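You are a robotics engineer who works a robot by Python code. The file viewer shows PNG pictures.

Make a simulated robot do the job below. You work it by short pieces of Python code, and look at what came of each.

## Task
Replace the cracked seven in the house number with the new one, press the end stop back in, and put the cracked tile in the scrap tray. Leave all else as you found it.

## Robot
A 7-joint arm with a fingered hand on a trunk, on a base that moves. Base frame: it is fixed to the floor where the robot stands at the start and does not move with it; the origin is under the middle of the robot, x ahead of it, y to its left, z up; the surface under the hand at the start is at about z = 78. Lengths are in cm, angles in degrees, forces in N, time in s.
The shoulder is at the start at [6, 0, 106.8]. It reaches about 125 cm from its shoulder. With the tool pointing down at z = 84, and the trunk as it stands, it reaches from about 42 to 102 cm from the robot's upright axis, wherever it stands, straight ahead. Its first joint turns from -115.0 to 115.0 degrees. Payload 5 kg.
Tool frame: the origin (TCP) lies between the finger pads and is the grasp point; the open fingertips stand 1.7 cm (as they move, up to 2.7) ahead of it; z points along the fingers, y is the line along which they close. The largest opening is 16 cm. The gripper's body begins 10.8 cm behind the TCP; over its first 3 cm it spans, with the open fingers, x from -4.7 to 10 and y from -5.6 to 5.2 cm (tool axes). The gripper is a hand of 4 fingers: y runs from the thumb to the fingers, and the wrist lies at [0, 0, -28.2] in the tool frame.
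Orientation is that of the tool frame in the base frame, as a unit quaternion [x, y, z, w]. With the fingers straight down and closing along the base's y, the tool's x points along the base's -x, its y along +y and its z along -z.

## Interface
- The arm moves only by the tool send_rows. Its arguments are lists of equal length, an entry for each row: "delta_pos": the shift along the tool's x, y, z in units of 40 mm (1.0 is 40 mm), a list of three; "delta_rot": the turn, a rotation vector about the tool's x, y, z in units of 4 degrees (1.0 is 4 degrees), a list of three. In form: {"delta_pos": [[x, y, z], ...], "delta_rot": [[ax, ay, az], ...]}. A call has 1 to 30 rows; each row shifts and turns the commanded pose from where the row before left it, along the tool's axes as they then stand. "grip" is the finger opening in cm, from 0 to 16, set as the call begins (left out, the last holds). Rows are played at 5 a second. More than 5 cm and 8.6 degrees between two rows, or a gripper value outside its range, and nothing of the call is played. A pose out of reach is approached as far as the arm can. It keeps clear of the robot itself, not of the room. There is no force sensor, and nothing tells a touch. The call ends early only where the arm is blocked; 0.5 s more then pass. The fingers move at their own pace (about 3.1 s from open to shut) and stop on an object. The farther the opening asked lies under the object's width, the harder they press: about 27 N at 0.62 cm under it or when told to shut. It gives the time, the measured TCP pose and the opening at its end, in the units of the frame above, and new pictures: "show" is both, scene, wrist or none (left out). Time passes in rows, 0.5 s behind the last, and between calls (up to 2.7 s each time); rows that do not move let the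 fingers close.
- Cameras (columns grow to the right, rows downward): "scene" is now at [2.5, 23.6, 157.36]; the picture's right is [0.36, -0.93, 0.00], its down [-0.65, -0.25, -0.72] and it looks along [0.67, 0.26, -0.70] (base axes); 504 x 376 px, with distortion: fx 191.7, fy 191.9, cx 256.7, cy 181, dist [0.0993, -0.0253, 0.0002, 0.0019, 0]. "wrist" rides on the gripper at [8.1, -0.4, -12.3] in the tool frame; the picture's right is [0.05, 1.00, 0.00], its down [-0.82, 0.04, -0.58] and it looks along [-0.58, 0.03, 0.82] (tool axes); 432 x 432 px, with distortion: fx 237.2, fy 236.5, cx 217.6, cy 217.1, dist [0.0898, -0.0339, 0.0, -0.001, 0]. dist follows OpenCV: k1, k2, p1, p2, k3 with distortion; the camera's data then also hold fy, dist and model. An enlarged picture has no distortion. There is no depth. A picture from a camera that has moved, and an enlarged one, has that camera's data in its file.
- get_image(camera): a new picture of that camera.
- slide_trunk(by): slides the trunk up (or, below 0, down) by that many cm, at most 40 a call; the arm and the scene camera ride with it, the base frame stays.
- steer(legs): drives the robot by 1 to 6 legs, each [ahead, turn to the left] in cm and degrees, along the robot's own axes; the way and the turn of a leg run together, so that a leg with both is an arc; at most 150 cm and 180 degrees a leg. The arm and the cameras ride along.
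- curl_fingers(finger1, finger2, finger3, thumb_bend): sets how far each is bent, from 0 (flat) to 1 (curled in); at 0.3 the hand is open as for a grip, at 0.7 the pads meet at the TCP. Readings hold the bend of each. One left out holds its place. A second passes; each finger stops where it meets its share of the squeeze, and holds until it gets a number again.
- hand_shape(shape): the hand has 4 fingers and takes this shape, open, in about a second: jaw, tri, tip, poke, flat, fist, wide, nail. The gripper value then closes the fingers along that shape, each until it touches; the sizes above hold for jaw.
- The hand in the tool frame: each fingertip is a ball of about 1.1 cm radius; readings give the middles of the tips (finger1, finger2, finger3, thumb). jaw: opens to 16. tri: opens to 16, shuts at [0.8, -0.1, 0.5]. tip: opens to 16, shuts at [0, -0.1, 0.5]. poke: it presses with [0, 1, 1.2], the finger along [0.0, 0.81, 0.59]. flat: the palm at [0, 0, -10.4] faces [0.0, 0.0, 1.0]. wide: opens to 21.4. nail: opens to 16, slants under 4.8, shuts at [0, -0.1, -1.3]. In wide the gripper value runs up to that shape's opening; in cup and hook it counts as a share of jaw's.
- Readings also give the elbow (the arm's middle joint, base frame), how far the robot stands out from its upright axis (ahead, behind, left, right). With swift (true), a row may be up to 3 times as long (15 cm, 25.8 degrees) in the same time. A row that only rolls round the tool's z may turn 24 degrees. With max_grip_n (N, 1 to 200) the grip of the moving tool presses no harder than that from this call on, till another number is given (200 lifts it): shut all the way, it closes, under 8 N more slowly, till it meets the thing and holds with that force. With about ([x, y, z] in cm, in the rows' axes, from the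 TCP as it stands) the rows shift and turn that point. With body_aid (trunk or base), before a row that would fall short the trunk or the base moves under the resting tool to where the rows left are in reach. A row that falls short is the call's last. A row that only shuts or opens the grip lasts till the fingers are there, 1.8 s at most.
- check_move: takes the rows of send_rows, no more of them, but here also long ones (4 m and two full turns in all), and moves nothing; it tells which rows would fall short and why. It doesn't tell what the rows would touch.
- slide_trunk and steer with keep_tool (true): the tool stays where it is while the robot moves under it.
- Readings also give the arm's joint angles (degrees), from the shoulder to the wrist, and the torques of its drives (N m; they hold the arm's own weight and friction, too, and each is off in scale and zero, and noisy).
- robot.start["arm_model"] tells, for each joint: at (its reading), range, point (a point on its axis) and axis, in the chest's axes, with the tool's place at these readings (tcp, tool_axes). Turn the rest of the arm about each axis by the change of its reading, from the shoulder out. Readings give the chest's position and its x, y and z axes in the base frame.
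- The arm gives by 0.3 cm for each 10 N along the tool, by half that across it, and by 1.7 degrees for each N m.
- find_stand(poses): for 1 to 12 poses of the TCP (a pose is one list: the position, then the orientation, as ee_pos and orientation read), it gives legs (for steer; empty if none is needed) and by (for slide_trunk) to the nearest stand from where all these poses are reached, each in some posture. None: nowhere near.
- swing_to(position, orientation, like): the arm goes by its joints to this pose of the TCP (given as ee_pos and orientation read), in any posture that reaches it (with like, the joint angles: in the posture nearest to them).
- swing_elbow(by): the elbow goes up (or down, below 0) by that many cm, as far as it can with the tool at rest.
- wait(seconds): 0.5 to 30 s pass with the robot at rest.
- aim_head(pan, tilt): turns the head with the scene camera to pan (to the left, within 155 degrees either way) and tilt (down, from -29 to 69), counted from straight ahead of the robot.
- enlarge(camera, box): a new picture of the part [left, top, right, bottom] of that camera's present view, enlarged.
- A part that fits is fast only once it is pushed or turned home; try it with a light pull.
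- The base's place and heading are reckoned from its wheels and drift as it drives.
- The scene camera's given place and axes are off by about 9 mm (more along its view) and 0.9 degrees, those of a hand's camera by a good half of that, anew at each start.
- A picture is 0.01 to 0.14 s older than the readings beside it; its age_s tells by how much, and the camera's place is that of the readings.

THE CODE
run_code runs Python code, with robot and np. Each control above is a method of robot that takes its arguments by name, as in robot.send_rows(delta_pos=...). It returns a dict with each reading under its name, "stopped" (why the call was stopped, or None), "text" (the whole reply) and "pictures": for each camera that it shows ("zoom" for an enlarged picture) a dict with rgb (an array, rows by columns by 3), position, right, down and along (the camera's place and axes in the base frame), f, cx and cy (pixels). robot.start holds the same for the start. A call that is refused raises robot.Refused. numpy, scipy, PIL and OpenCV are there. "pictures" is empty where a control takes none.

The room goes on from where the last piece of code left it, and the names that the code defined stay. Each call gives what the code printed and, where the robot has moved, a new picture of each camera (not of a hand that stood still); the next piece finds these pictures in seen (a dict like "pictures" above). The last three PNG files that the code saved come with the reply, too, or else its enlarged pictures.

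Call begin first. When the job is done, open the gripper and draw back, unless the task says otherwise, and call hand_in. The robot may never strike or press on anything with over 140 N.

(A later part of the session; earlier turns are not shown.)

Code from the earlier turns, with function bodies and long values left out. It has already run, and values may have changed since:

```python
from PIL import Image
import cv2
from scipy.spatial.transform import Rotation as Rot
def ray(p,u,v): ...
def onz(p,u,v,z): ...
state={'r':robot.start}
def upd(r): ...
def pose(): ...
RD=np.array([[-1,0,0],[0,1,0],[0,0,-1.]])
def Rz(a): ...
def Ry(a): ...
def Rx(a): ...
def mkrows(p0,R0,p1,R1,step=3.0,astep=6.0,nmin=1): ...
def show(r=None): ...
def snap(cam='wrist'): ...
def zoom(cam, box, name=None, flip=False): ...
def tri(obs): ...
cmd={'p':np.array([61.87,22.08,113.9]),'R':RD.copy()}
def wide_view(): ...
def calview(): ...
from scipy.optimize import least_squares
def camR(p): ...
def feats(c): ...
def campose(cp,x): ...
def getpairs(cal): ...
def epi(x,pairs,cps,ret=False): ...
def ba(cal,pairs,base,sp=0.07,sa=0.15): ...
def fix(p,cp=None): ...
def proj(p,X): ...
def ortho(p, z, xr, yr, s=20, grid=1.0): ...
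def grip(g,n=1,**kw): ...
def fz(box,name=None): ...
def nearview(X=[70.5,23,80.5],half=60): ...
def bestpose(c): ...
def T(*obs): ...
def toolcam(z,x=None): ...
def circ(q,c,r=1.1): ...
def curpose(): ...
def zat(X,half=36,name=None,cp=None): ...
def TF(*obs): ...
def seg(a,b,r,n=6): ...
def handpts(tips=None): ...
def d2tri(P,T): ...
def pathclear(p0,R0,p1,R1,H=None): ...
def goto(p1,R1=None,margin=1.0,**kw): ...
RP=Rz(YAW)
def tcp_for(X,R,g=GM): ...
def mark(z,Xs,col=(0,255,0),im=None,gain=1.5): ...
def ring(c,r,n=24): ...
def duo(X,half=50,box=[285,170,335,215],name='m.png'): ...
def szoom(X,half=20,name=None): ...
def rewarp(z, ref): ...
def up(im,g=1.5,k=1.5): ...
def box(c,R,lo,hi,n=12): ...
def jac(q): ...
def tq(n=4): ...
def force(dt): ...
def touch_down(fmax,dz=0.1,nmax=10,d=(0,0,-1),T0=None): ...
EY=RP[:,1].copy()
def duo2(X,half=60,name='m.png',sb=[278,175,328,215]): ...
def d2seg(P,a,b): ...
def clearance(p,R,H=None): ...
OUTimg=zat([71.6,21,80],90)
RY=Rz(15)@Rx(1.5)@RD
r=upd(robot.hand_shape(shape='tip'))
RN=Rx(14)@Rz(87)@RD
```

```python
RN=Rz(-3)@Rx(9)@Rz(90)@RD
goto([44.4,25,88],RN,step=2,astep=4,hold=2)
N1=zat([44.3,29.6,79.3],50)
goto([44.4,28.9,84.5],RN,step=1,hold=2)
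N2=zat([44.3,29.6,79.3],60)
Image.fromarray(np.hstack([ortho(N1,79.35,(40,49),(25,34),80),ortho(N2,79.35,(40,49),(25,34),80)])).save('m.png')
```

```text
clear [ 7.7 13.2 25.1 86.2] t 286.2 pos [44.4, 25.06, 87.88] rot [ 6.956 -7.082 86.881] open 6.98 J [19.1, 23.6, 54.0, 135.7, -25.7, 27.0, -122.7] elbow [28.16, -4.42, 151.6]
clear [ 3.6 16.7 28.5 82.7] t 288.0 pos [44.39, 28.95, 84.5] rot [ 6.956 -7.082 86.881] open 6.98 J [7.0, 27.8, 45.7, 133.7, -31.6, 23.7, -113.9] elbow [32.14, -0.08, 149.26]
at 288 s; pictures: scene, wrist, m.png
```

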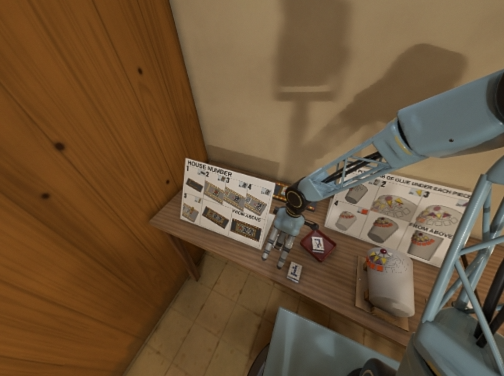

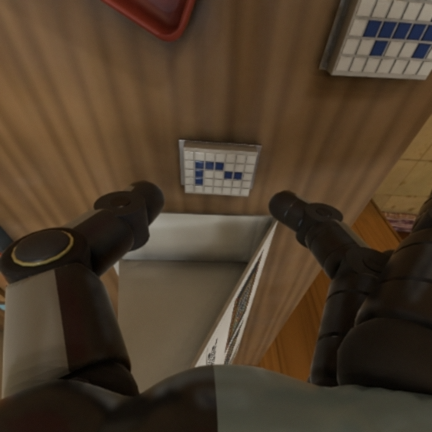

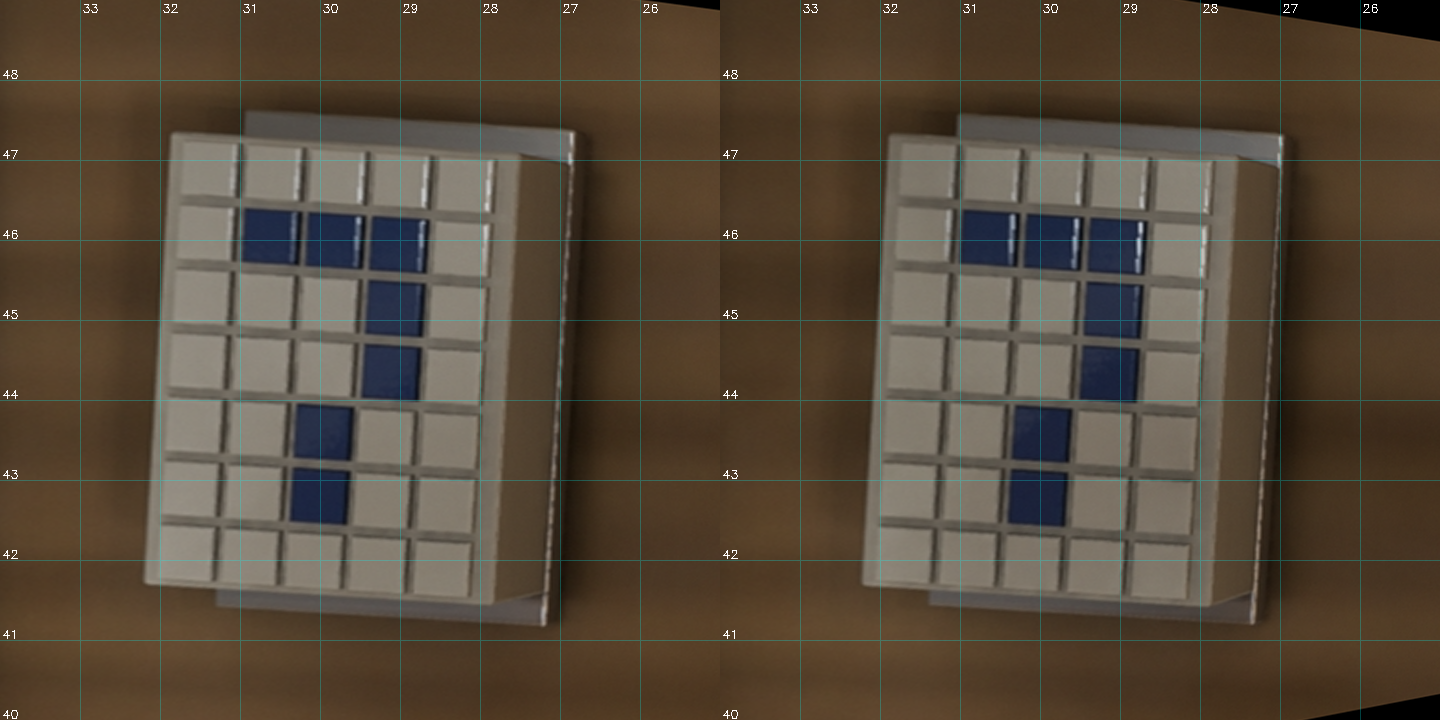

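```python
goto(tcp_for([44.42,29.78,81.5],RN),RN,step=0.8)
goto(tcp_for([44.42,29.78,79.85],RN),RN,step=0.3,hold=1)
T0=touch_down(1.0,nmax=8)
goto(cmd['p']+[0,0,0.12],step=0.1)
r=grip(5.0,n=7,max_grip_n=10); print('F',force(tq(2)-T0))
NPICK=curpose(); NPICKcmd=cmd['p'].copy()
goto(cmd['p']+[0,0,1.0],step=0.2,hold=1); print('F',force(tq(2)-T0), state['r']['fingertips'])
z=duo([44.4,29.8,80],80,[255,215,305,265])
```

```text
clear [ 2.8 18.1 28.5 80.3] t 289.2 pos [44.31, 29.83, 81.85] rot [ 6.956 -7.082 86.881] open 6.98 J [1.9, 30.1, 40.8, 133.6, -35.1, 20.8, -110.3] elbow [33.91, 1.85, 148.71]
clear [ 2.8 17.6 28.5 78.6] t 290.7 pos [44.38, 29.83, 80.29] rot [ 6.962 -6.962 86.963] open 6.98 J [-0.7, 31.5, 37.8, 133.6, -37.2, 18.9, -108.5] elbow [35.06, 3.12, 147.41]
[44.416 29.697 80.273] err [-0.011  0.166  0.054] F [-0.75   0.054  0.945]
[44.416 29.697 80.173] err [-0.155  0.214 -0.062] F [-0.454  0.304  0.441]
[44.416 29.697 80.073] err [-0.043  0.129 -0.02 ] F [-0.45  -0.169  0.906]
[44.416 29.697 79.973] err [ 0.021  0.114 -0.017] F [-0.327  0.012  0.892]
[44.416 29.697 79.873] err [-0.026  0.121  0.033] F [-0.402 -0.521  3.169]
clear [ 2.8 17.5 28.4 78.2] t 300.8 pos [44.42, 29.73, 79.93] rot [ 6.956 -7.082 86.881] open 7.05 J [-1.1, 31.8, 37.3, 133.6, -37.7, 18.5, -108.3] elbow [35.19, 3.17, 147.62]
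open 5.27 tips [[3.04, 10.15, 0.13], [0.02, 3.52, 0.62], [-3.05, 9.95, 0.2], [0.03, -3.97, 0.41]] bend [0.22, 0.58, 0.22, 0.56]
F [-0.479  0.172  0.891]
clear [ 2.8 17.7 28.8 78. ] t 305.2 pos [44.35, 29.8, 81.01] rot [ 6.956 -7.082 86.881] open 5.29 J [0.6, 30.9, 39.2, 133.6, -36.5, 19.7, -109.2] elbow [34.52, 2.32, 147.96]
F [-0.872 -0.324  1.253] [[2.98, 9.5, 0.47], [0.02, 3.52, 0.62], [-3.08, 9.43, 0.55], [0.03, -3.97, 0.41]]
pose err [ 0.009  0.085 -0.025] [0.01  0.143 0.046] tq [0.35, -20.2, 4.2, -8.34, -0.32, -0.22, -0.35]
at 306 s; pictures: scene, wrist, m.png
```

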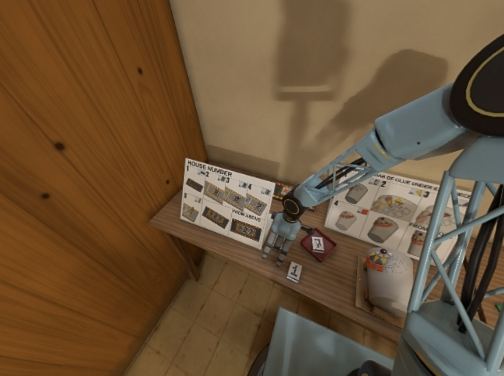

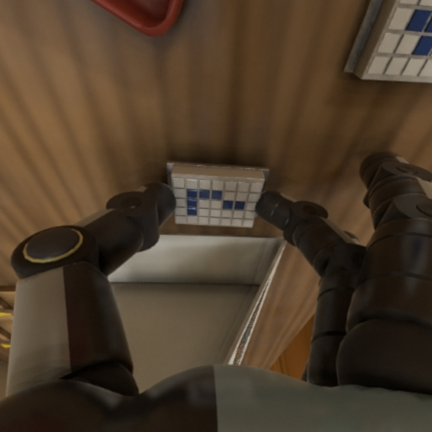

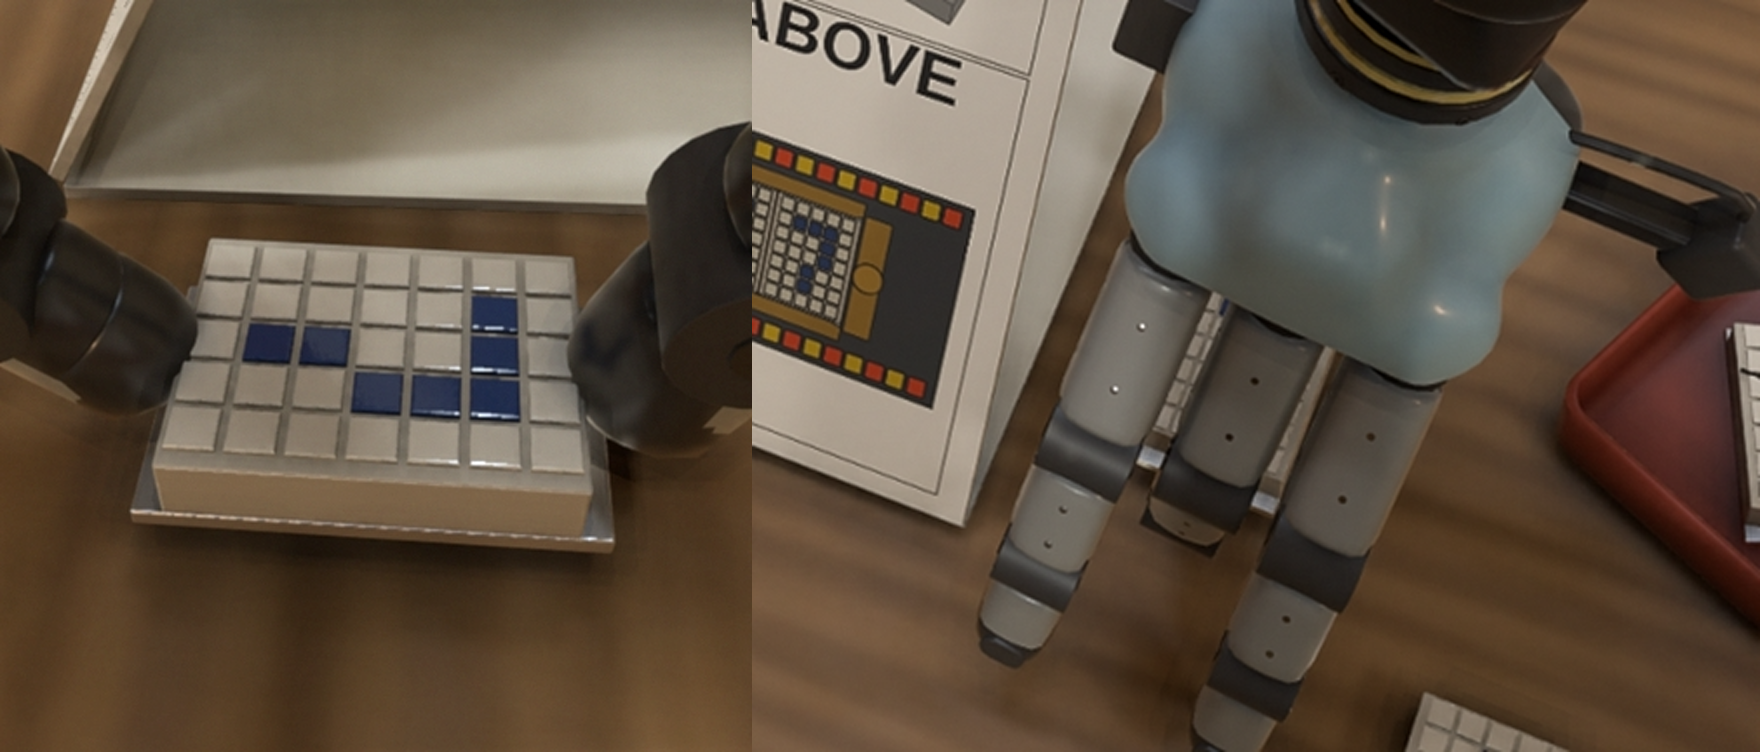

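```python
RA=Rz(-10)@RN
off=RN.T@(NPICKcmd-np.array([44.38,29.85,0]))
A=np.array([59.5,24.5,0])
pA=A+RA@off; print(pA)
goto(cmd['p']+[0,-0.5,3.5],step=0.8)
goto([pA[0],pA[1],85],RA,step=1.5,astep=3)
goto(pA+[0,0,0.45],RA,step=0.6,hold=1)
T0=touch_down(1.0,nmax=7)
z=duo([59.5,24.5,80],80,[270,190,330,245])
```

```text
[59.509 24.343 79.993]
clear [ 2.8 18.  28.8 79.1] t 307.7 pos [44.34, 29.29, 84.55] rot [ 6.956 -7.082 86.881] open 5.29 J [7.0, 27.9, 46.1, 133.5, -32.0, 24.0, -113.4] elbow [32.2, 0.07, 149.43]
clear [ 2.9  7.  14.  82.5] t 310.3 pos [59.28, 24.24, 84.9] rot [ 6.444 -7.435 77.2  ] open 5.26 J [14.3, 35.6, 43.7, 118.6, -30.9, 32.6, -118.9] elbow [37.28, -4.89, 145.6]
clear [ 4.8  5.6 14.  78.4] t 312.4 pos [59.53, 24.66, 80.36] rot [ 6.444 -7.435 77.2  ] open 5.26 J [10.5, 39.1, 38.9, 119.0, -34.8, 28.1, -115.9] elbow [40.08, -3.72, 143.52]
[59.509 24.343 80.343] err [-0.078  0.162 -0.055] F [-0.021  0.041  0.476]
[59.509 24.343 80.243] err [-0.045  0.088 -0.058] F [-0.255  0.069  0.886]
[59.509 24.343 80.143] err [-0.136 -0.019 -0.072] F [-0.112  0.239  0.166]
[59.509 24.343 80.043] err [-0.127 -0.01  -0.021] F [ 0.378 -0.231 -0.366]
[59.509 24.343 79.943] err [-0.098  0.099  0.003] F [-0.003 -0.03  -0.141]
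[59.509 24.343 79.843] err [-0.032  0.067  0.077] F [0.346 0.254 2.955]
pose err [-0.032  0.067  0.077] [0.061 0.068 0.213] tq [0.74, -24.1, 5.49, -8.53, -0.14, -0.15, -0.24]
at 323 s; pictures: scene, wrist, m.png
```

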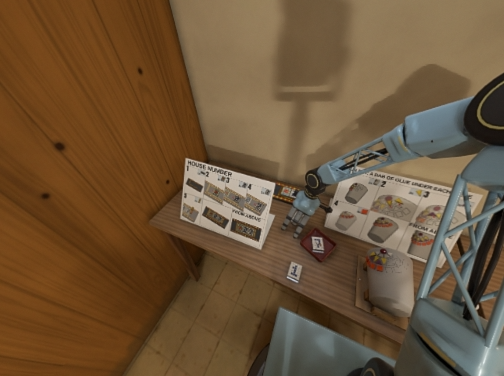

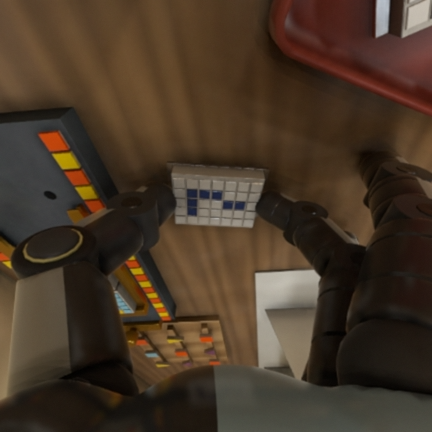

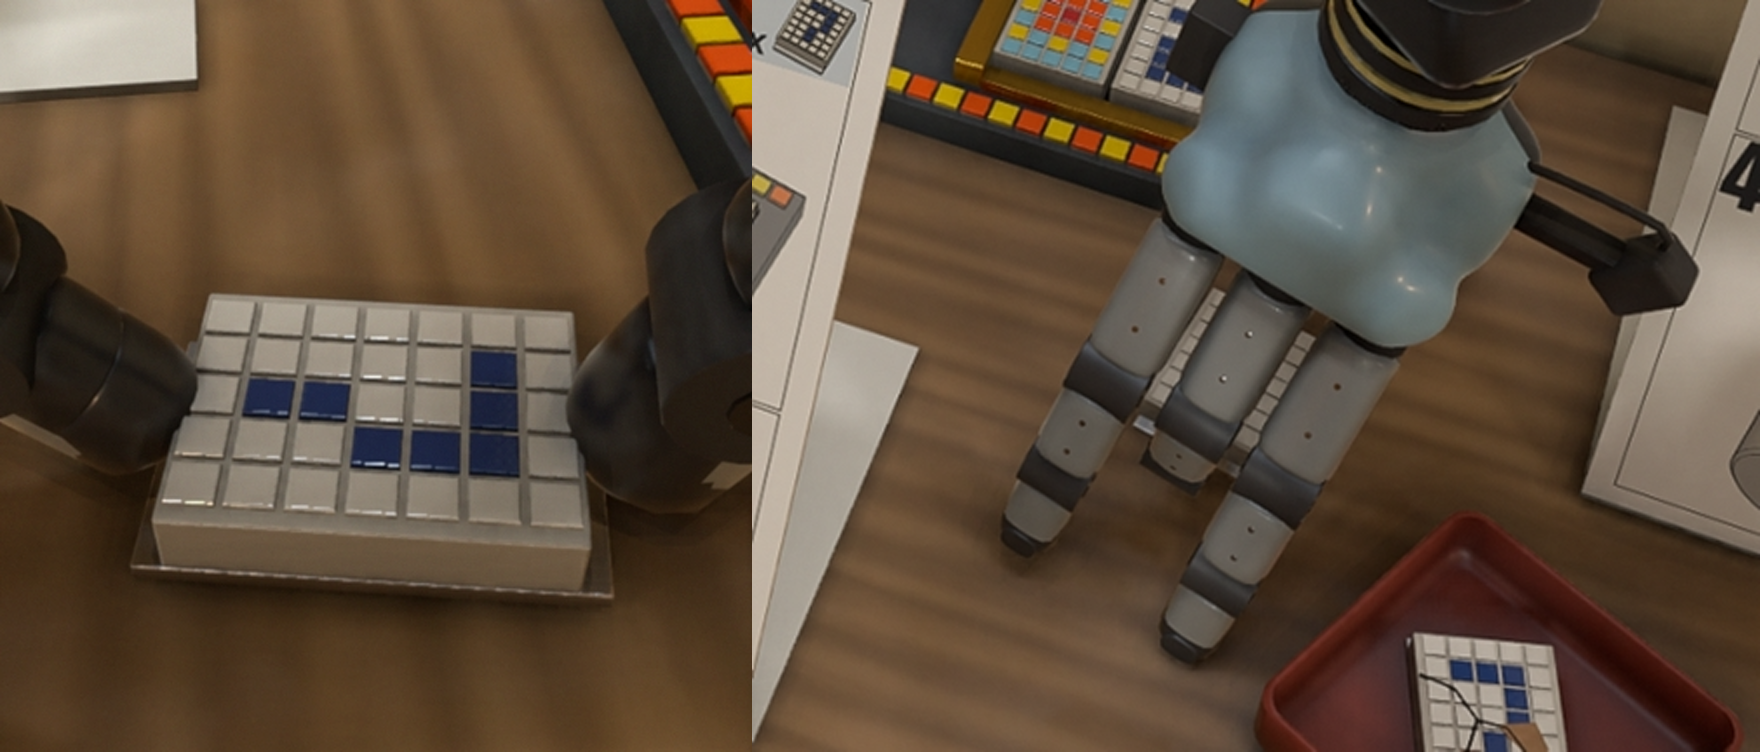

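```python
goto(cmd['p']+[0,0,0.12],step=0.1)
grip(6.5,n=5)
goto(cmd['p']+[0,-0.4,3],step=0.6)
goto([61,21,86],Rz(77)@RD,step=1.5,astep=4)
grip(5.4,n=3)
goto([61,21,86],Rz(-13)@RD,astep=7)
goto([60.5,23.5,86],Rz(-13)@RD,step=1.5,hold=2)
N3=zat([59.5,24.5,79.4],60)
Image.fromarray(ortho(N3,79.35,(55,64),(20,29),90)).save('m.png'); print(state['r']['fingertips'])
```

```text
clear [ 4.8  5.4 14.1 77.8] t 323.5 pos [59.43, 24.38, 79.92] rot [ 6.196 -7.559 77.202] open 5.25 J [10.1, 39.4, 38.4, 119.0, -35.3, 27.7, -115.6] elbow [40.22, -3.54, 143.17]
open 6.53 tips [[2.91, 12.05, -1.26], [-0.06, 4.36, 0.61], [-3.02, 12.59, -1.53], [0.0, -4.5, 0.45]] bend [0.03, 0.54, 0.01, 0.53]
clear [ 4.6  5.5 13.8 78.4] t 327.6 pos [59.38, 23.93, 82.92] rot [ 6.44  -7.555 77.035] open 6.56 J [12.4, 36.7, 40.6, 119.1, -31.5, 30.1, -119.0] elbow [38.51, -4.12, 144.71]
clear [ 5.1  5.4 12.1 81.4] t 328.7 pos [60.84, 20.78, 85.87] rot [ 0.124 -0.124 77.087] open 6.56 J [10.1, 34.5, 38.8, 114.7, -32.0, 41.7, -118.7] elbow [36.77, -2.89, 146.12]
open 5.56 tips [[2.98, 12.44, -1.57], [-0.02, 3.81, 0.54], [-3.02, 12.59, -1.53], [0.03, -4.07, 0.39]] bend [0.01, 0.56, 0.01, 0.56]
clear [ 1.1  2.1 12.5 84.3] t 333.1 pos [61.07, 21.02, 85.92] rot [ -0.115   0.    -13.085] open 5.56 J [-7.4, 29.8, 16.7, 114.4, -13.4, 37.7, -44.3] elbow [34.06, 4.85, 148.22]
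clear [ 2.2  4.3 13.3 84.3] t 334.0 pos [60.4, 23.54, 85.88] rot [  0.      0.115 -12.857] open 5.56 J [-9.8, 30.2, 16.7, 113.7, -13.6, 38.0, -41.9] elbow [34.03, 6.17, 147.63]
[[2.98, 12.44, -1.57], [-0.02, 3.81, 0.54], [-3.02, 12.59, -1.53], [0.03, -4.07, 0.39]]
at 334 s; pictures: scene, wrist, m.png
```

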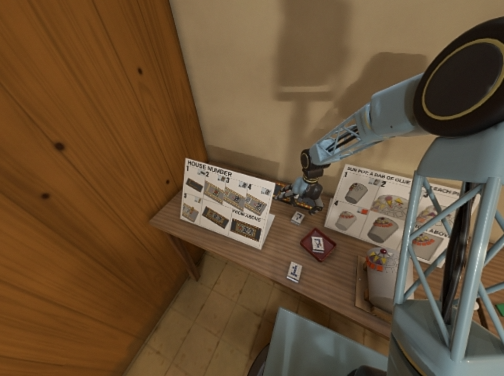

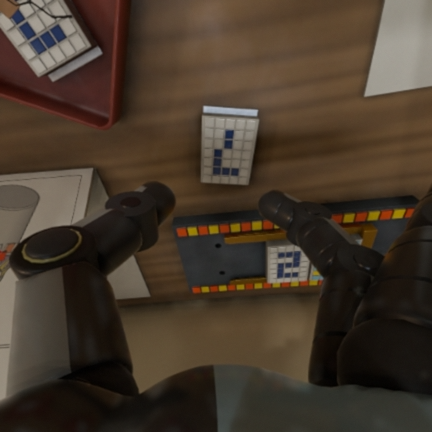

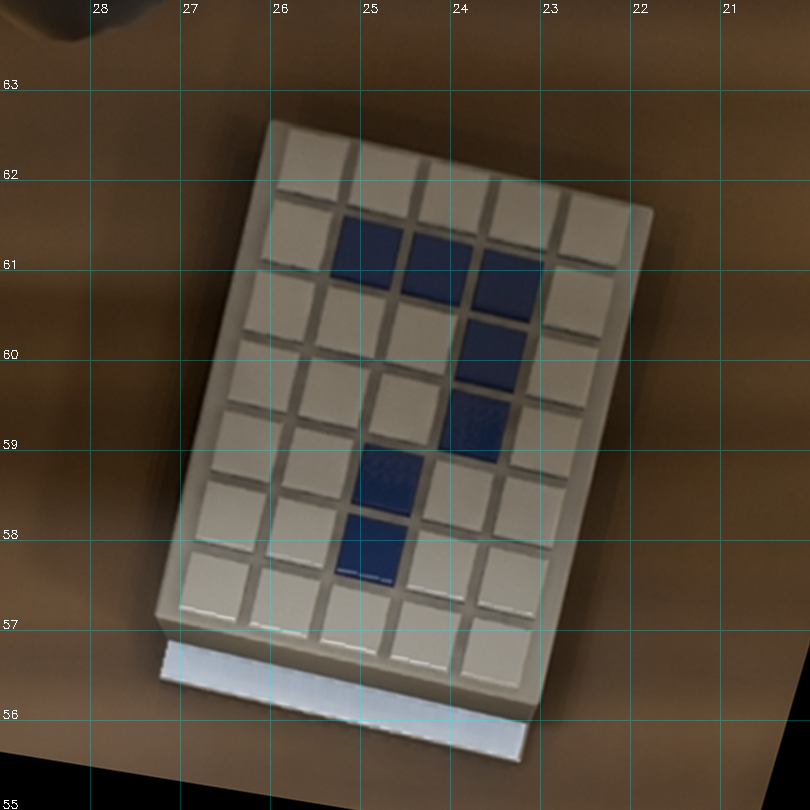

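```python
def curl(n=1,**k):
    r=upd(robot.curl_fingers(**k))
    if n: r=upd(robot.wait(seconds=n))
    print(r['fingertips'],r['bend']); return r
curl(finger1=0,finger2=0.56,finger3=0,thumb_bend=0.56)
curl(finger2=0.60,thumb_bend=0.60)
curl(finger2=0.56,thumb_bend=0.56)
```

```text
[[2.98, 12.44, -1.57], [-0.02, 3.81, 0.54], [-3.03, 12.68, -1.73], [0.01, -4.17, 0.41]] [0.0, 0.56, 0.0, 0.56]
[[2.98, 12.44, -1.57], [0.02, 3.11, 0.58], [-3.03, 12.68, -1.73], [-0.05, -3.31, 0.38]] [0.0, 0.6, 0.0, 0.6]
[[2.98, 12.44, -1.57], [0.09, 3.81, 0.66], [-3.03, 12.68, -1.73], [0.0, -4.1, 0.46]] [0.0, 0.56, 0.0, 0.56]
at 340 s; pictures: scene, wrist
```

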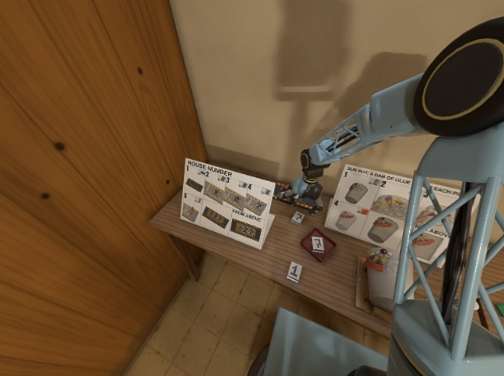

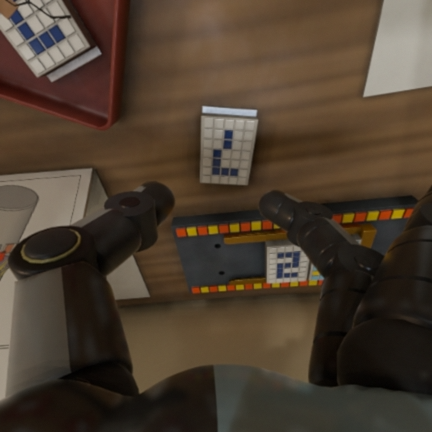

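```python
_cl=clearance
def clearance(p,R,H=None):
    H=handpts() if H is None else H; c=_cl(p,R,H); W=p+H[:,:3]@R.T; r=H[:,3]; XZ=W[:,[0,2]]
    d1=np.hypot(np.minimum(d2seg(XZ,(38.5,78),(54,105)),d2seg(XZ,(38.5,78.3),(58.3,78.3))),np.maximum(35.5-W[:,1],0))-r
    d3=np.hypot(d2tri(XZ,[(38.5,78),(54,105),(56,78)]),np.maximum(38.5-W[:,1],0))-r
    c[0]=min(d1.min(),d3.min()); return c
RB=Rz(-13.2)@RD
goto(tcp_for([59.46,24.45,81.5],RB),RB,step=0.8)
goto(tcp_for([59.46,24.45,79.8],RB),RB,step=0.3,hold=1)
T0=touch_down(1.3,nmax=7)
goto(cmd['p']+[0,0,0.15],step=0.1,hold=1); print(curpose()[0])
r=curl(finger2=0.625,thumb_bend=0.625); print('F',force(tq(2)-T0))
NP2=curpose(); NP2cmd=cmd['p'].copy()
goto(cmd['p']+[0,0,1.0],step=0.2,hold=1); print('F',force(tq(2)-T0), state['r']['fingertips'])
z=duo([59.4,24.5,80],70,[270,190,330,245])
```

```text
clear [ 2.8  6.2 13.8 80.3] t 341.3 pos [59.45, 24.54, 81.92] rot [  0.      0.115 -12.971] open 15.47 J [-12.0, 33.2, 15.4, 115.1, -15.2, 33.6, -39.3] elbow [35.82, 7.68, 146.36]
clear [ 2.7  5.6 14.8 78.6] t 342.9 pos [59.47, 24.53, 80.26] rot [  0.      0.115 -12.857] open 15.47 J [-12.6, 34.8, 14.8, 115.1, -15.8, 32.0, -38.8] elbow [36.79, 7.51, 145.69]
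[59.46 24.45 80.23] err [-0.055 -0.06   0.035] F [0.047 0.02  0.055]
[59.46 24.45 80.13] err [-0.008 -0.109 -0.069] F [-0.156  0.146 -0.246]
[59.46 24.45 80.03] err [ 0.008  0.035 -0.087] F [ 0.035  0.221 -0.14 ]
[59.46 24.45 79.93] err [ 0.008  0.035 -0.002] F [ 0.022  0.264 -0.497]
[59.46 24.45 79.83] err [-0.026 -0.049  0.066] F [-0.022 -0.204  2.104]
clear [ 2.2  5.5 14.8 78.1] t 353.1 pos [59.39, 24.51, 79.86] rot [  0.      0.115 -12.857] open 15.47 J [-12.7, 35.1, 14.6, 115.2, -16.0, 31.6, -38.6] elbow [37.08, 8.03, 144.96]
[59.406 24.426 79.932]
[[2.98, 12.44, -1.57], [-0.01, 3.47, 0.79], [-3.03, 12.68, -1.73], [-0.02, -2.83, 0.37]] [0.0, 0.58, 0.0, 0.62]
F [ 0.125 -0.756  1.235]
clear [ 2.4  6.  14.8 78.1] t 357.7 pos [59.33, 24.52, 80.91] rot [  0.      0.    -12.857] open 14.1 J [-12.4, 34.1, 15.0, 115.3, -15.6, 32.5, -38.8] elbow [36.57, 8.03, 145.71]
F [-0.171 -0.179 -0.011] [[2.98, 12.44, -1.57], [-0.01, 3.47, 0.79], [-3.03, 12.68, -1.73], [0.02, -2.71, 0.3]]
pose err [-0.107  0.06  -0.078] [0.03  0.04  0.215] tq [0.65, -26.93, 2.22, -11.63, -0.22, -0.07, -0.25]
at 359 s; pictures: scene, wrist, m.png
```

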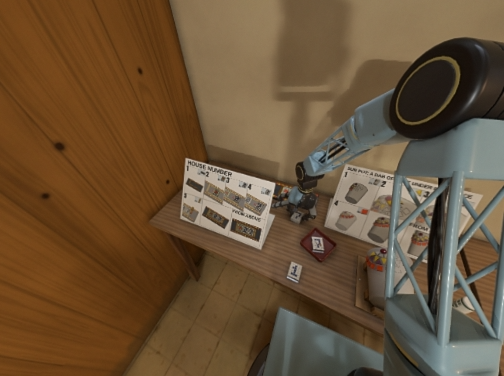

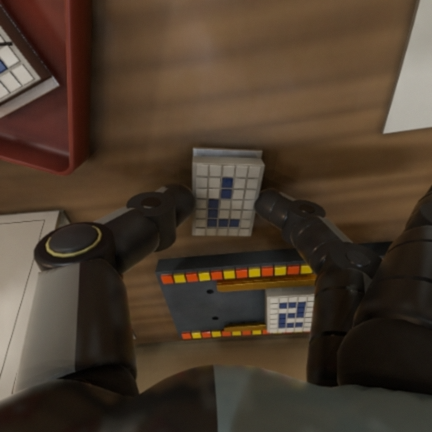

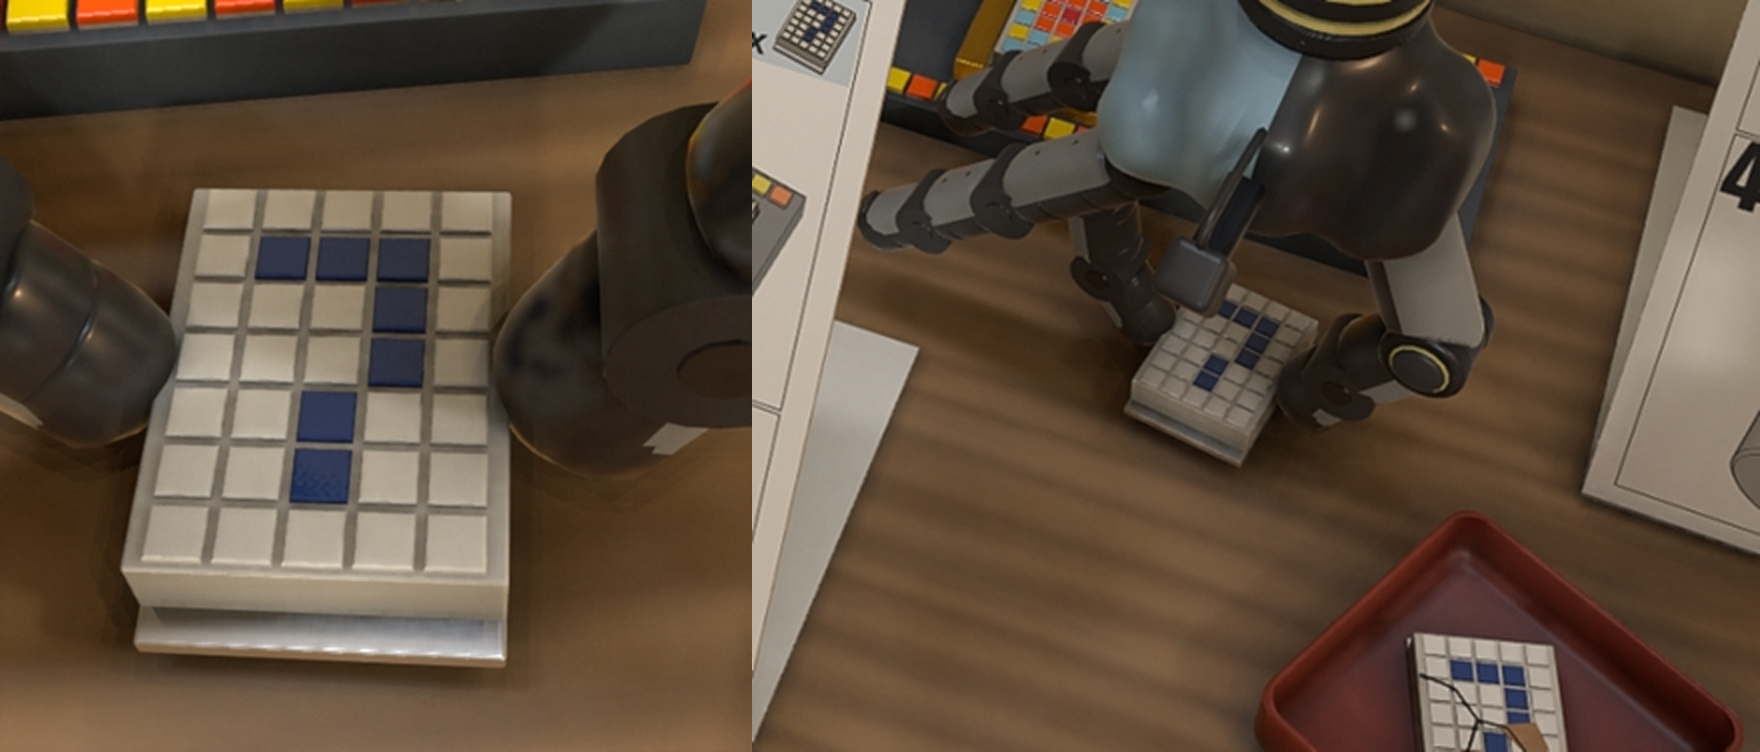

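```python
def unflip(u,v,k=752/432): return 431-((u+0.5)/k-0.5),431-((v+0.5)/k-0.5)
def fitrect(z,uv,model,p0,R0):
    uv=np.array(uv); model=np.array(model,float)
    def f(x): return np.r_[(proj(z,x[:3]+model@(Rot.from_rotvec(x[3:]).as_matrix()@R0).T)-uv).ravel(), x[3:5]/np.radians(3)]
    s=least_squares(f,np.r_[p0,0,0,0]); print('res',np.abs(s.fun[:-2]).max().round(1),'rot',np.degrees(s.x[3:]))
    return s.x[:3],Rot.from_rotvec(s.x[3:]).as_matrix()@R0
hx,hy=2.81,2.175
TM=[[hx,hy,0],[hx,-hy,0],[-hx,hy,0],[-hx,-hy,0]]
c,Rt=fitrect(z,[unflip(*q) for q in [(195,189),(511,193),(122,569),(508,583)]],TM,[59.4,24.9,80.3],Rz(-13.2))
cp=z['cp']; T_t=cp[1].T@(c-cp[0]); T_R=cp[1].T@Rt; print(c,T_t)
RI=RP@T_R.T; print('hand rot for aligned tile',np.degrees(Rot.from_matrix(RI@RD.T).as_rotvec()))
def porto(z,h,xr=(-6,6),yr=(-6,11),s=60):
    # plate-aligned top view; origin on the slot's centre line at the holes
    q=dict(z); O=np.array([71.70,21.99,0]); q['position']=RP.T@(z['position']-O)
    for k in('right','down','along'): q[k]=RP.T@z[k]
    q['rgb']=np.clip(z['rgb']*1.4,0,255).astype(np.uint8)
    return ortho(q,h,xr,yr,s)
Image.fromarray(porto(OUTimg,80.95)).save('m2.png')
```

```text
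res 0.3 rot [-3.141  0.76   0.018]
[59.48  24.978 80.253] [-0.018  0.485  0.649]
hand rot for aligned tile [ 3.252 -0.061 -2.551]
at 359 s; pictures: m2.png
```

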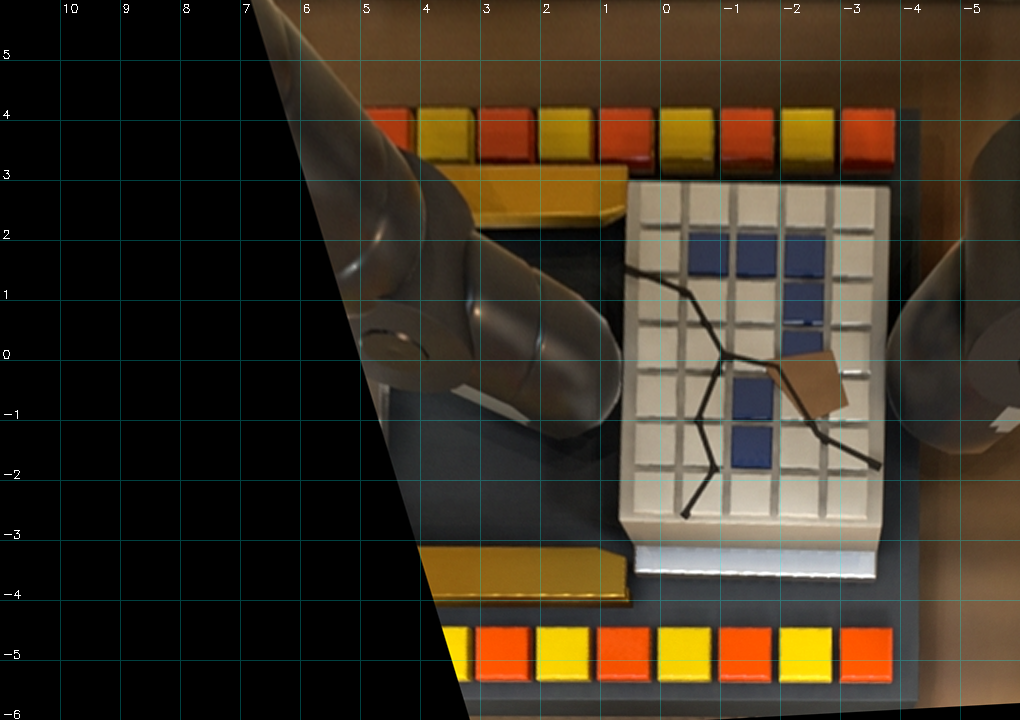

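```python
RI=Rz(-2.65)@Rx(2.7)@RD
O=np.array([71.70,21.99,0])
def PW(a,b,h): return O+RP@[a,b,0]+[0,0,h]
goto([61,23,85],step=1.2)
goto(tcp_for(PW(0.1,-1.5,84),RI,T_t),RI,step=1.5,astep=3)
goto(tcp_for(PW(0.1,-1.9,81.9),RI,T_t),RI,step=0.5,hold=2)
cp=curpose(); z=zat(PW(0,1.5,80.5),100,cp=cp); print(cp[0]-cmd['p'],state['r']['fingertips'])
Image.fromarray(np.hstack([porto(z,80.95,(-5,5),(-5,9)),porto(z,81.85,(-5,5),(-5,9))])).save('m.png')
```

```text
clear [ 2.8  5.7 13.2 79.3] t 359.9 pos [60.99, 22.98, 85.02] rot [  0.      0.115 -12.857] open 14.1 J [-9.2, 31.1, 16.6, 113.6, -14.0, 37.3, -42.2] elbow [34.65, 5.87, 147.36]
clear [ 5.5  1.7  4.2 82.9] t 362.0 pos [71.6, 20.09, 84.36] rot [ 2.867  0.    -2.523] open 14.1 J [-0.9, 39.3, 20.5, 99.9, -15.1, 42.7, -59.4] elbow [40.56, 2.25, 142.87]
clear [12.   1.3  4.2 80.8] t 363.5 pos [71.54, 19.55, 82.42] rot [ 2.867 -0.115 -2.523] open 14.1 J [-0.9, 40.6, 19.9, 100.5, -15.8, 40.7, -59.3] elbow [41.47, 1.85, 141.97]
[-0.111  0.029 -0.048] [[2.98, 12.44, -1.57], [-0.01, 3.47, 0.79], [-3.03, 12.68, -1.73], [0.02, -2.71, 0.3]]
at 364 s; pictures: scene, wrist, m.png
```

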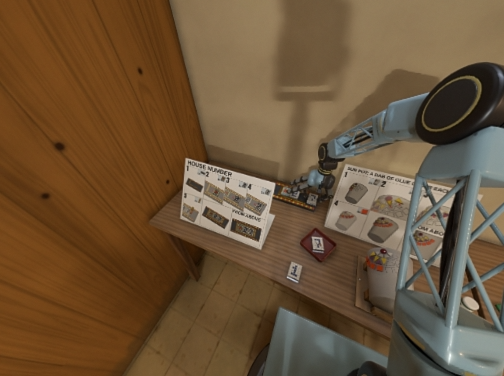

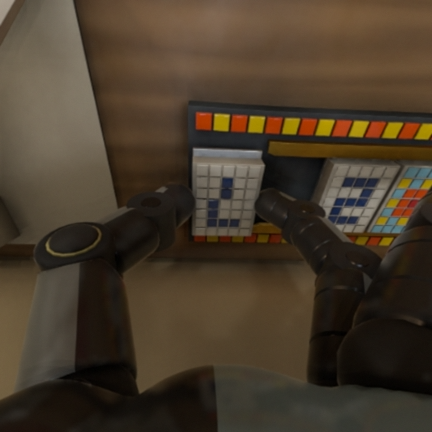

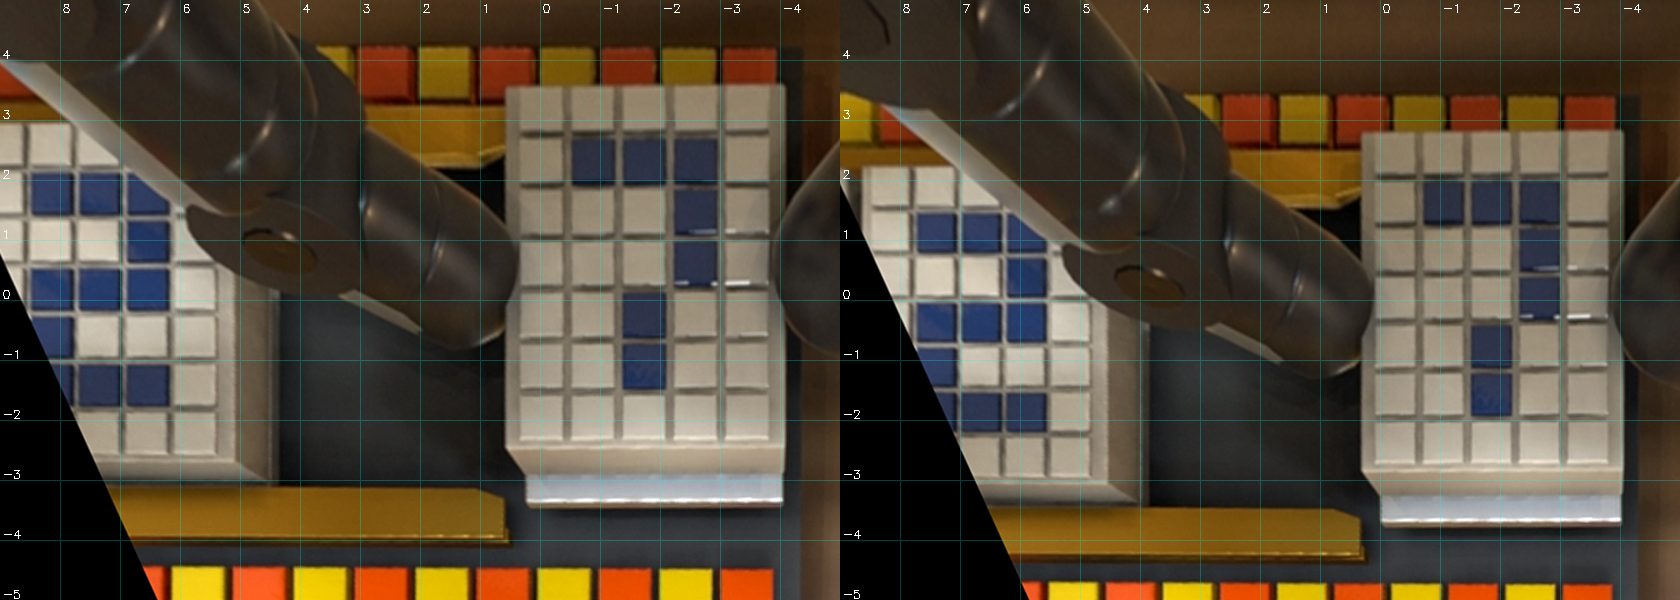

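```python
goto(tcp_for(PW(0.2,-1.9,81.25),RI,T_t),RI,step=0.2,hold=1)
T0=touch_down(1.0,nmax=7,dz=0.08)
def slotview(name='m.png',sb=[285,175,335,215]):
    cp=curpose(); z=zat(PW(0,2.0,80.5),100,cp=cp); s=zoom('scene',sb)
    Image.fromarray(np.hstack([porto(z,80.95,(-5,5),(-5,9),75),cv2.resize(s['rgb'],(1005,750),interpolation=cv2.INTER_CUBIC)])).save(name)
    print('err',cp[0]-cmd['p'],state['r']['fingertips']); return z
z=slotview()
```

```text
clear [11.8  1.3  4.1 80.1] t 364.7 pos [71.71, 19.44, 81.7] rot [ 2.867  0.    -2.523] open 14.1 J [-1.0, 41.3, 19.7, 100.3, -16.0, 40.3, -59.2] elbow [41.91, 2.19, 141.5]
[71.767 19.569 81.795] err [-0.031 -0.041 -0.074] F [ 0.368 -0.276 -0.49 ]
[71.767 19.569 81.715] err [ 0.001 -0.008 -0.099] F [ 0.365 -0.315 -0.665]
[71.767 19.569 81.635] err [-0.009 -0.013 -0.074] F [ 0.4   -0.115  0.251]
[71.767 19.569 81.555] err [-0.009 -0.024 -0.048] F [ 0.378 -0.549  1.728]
err [-0.009 -0.024 -0.048] [[2.98, 12.44, -1.57], [-0.01, 3.47, 0.79], [-3.03, 12.68, -1.73], [0.02, -2.71, 0.3]]
at 372 s; pictures: scene, wrist
```

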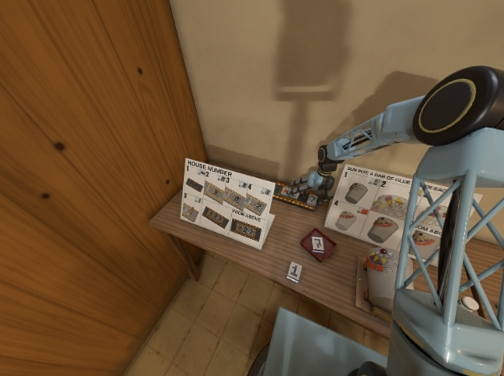

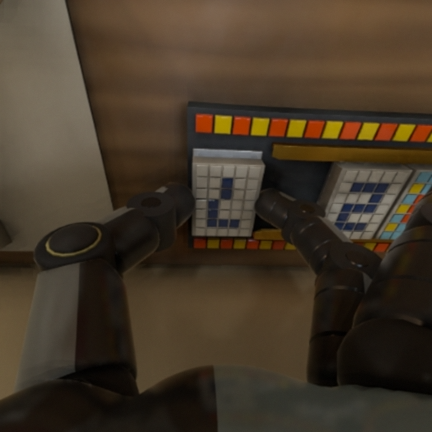

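View /workdir/runs/start0/m.png

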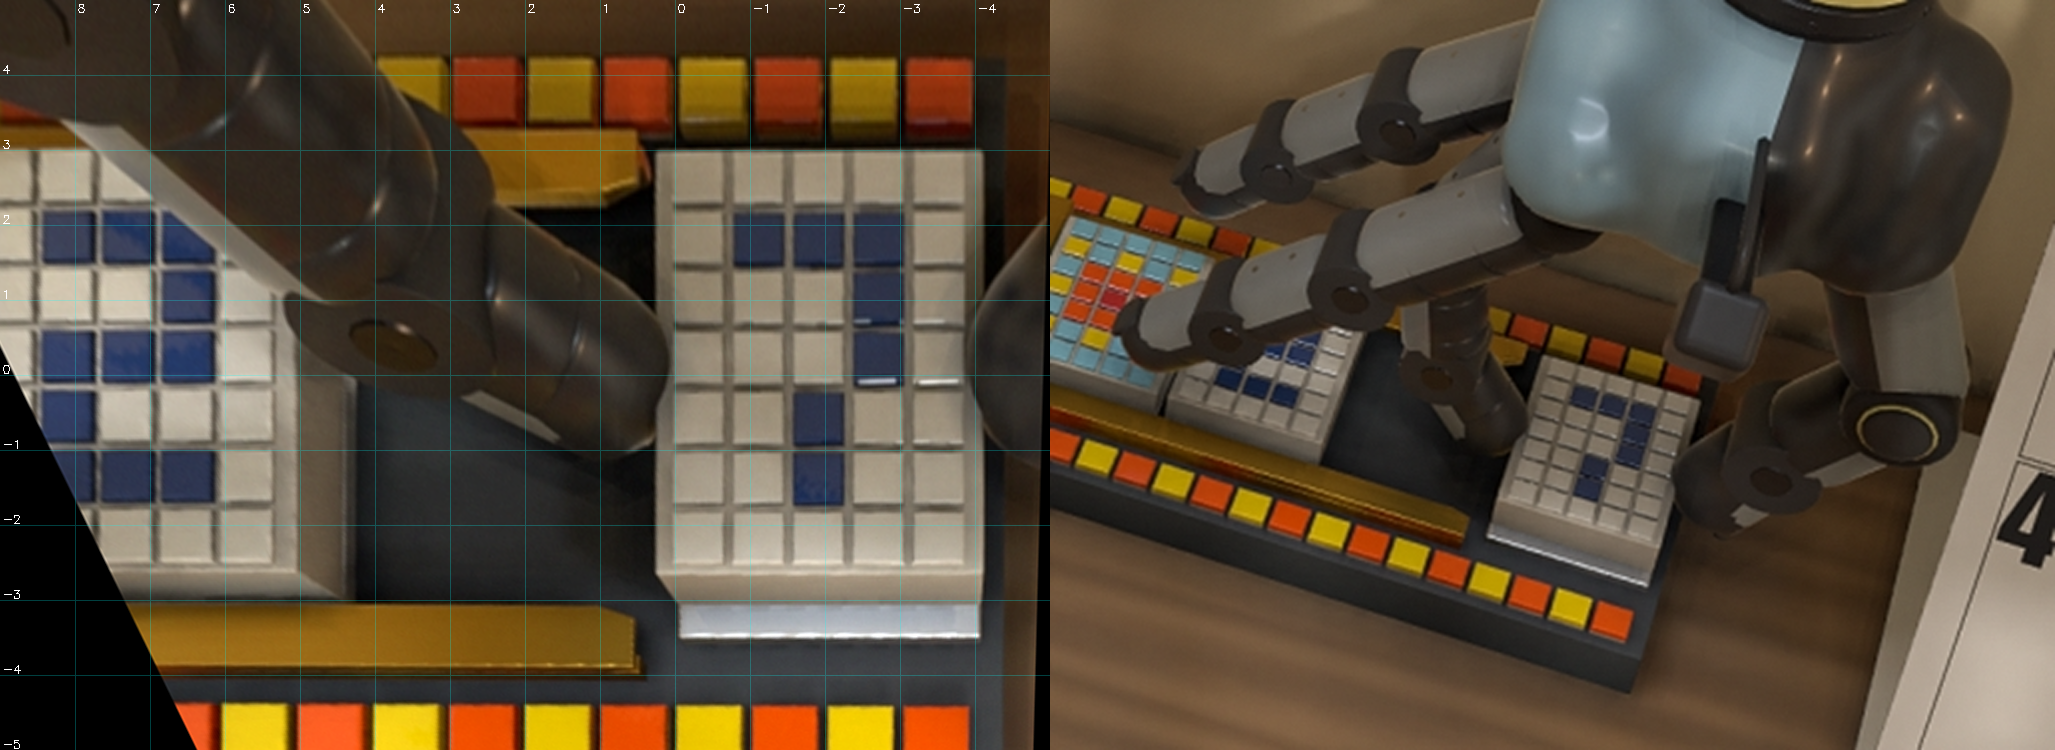

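```python
goto(cmd['p']+[0,0,0.04],step=0.1)
for i in range(4):
    goto(cmd['p']+EY*0.45,step=0.1,hold=1,quiet=True); f=force(tq(2)-T0); print('F',f,state['r']['ee_pos'],state['r']['fingertips'][3])
    if abs(f[1])>5 or abs(f[0])>4: break
z=slotview('m4.png')
```

```text
clear [11.7  1.2  4.1 79.8] t 372.7 pos [71.78, 19.53, 81.54] rot [ 2.867  0.    -2.523] open 14.12 J [-1.0, 41.5, 19.7, 100.4, -16.0, 40.0, -59.3] elbow [42.14, 2.15, 141.63]
F [ 0.476 -0.063 -0.206] [71.8, 20.03, 81.61] [0.02, -2.71, 0.3]
F [-0.246 -1.244  0.004] [71.98, 20.51, 81.49] [0.02, -2.71, 0.3]
F [ 0.396 -0.084  0.332] [71.72, 20.97, 81.55] [0.02, -2.71, 0.3]
F [-1.156 -1.148  0.411] [71.84, 21.25, 81.56] [0.02, -2.71, 0.3]
err [-0.043 -0.06  -0.014] [[2.98, 12.44, -1.57], [0.02, 3.6, 0.81], [-3.03, 12.68, -1.73], [0.02, -2.71, 0.3]]
at 382 s; pictures: scene, wrist
```

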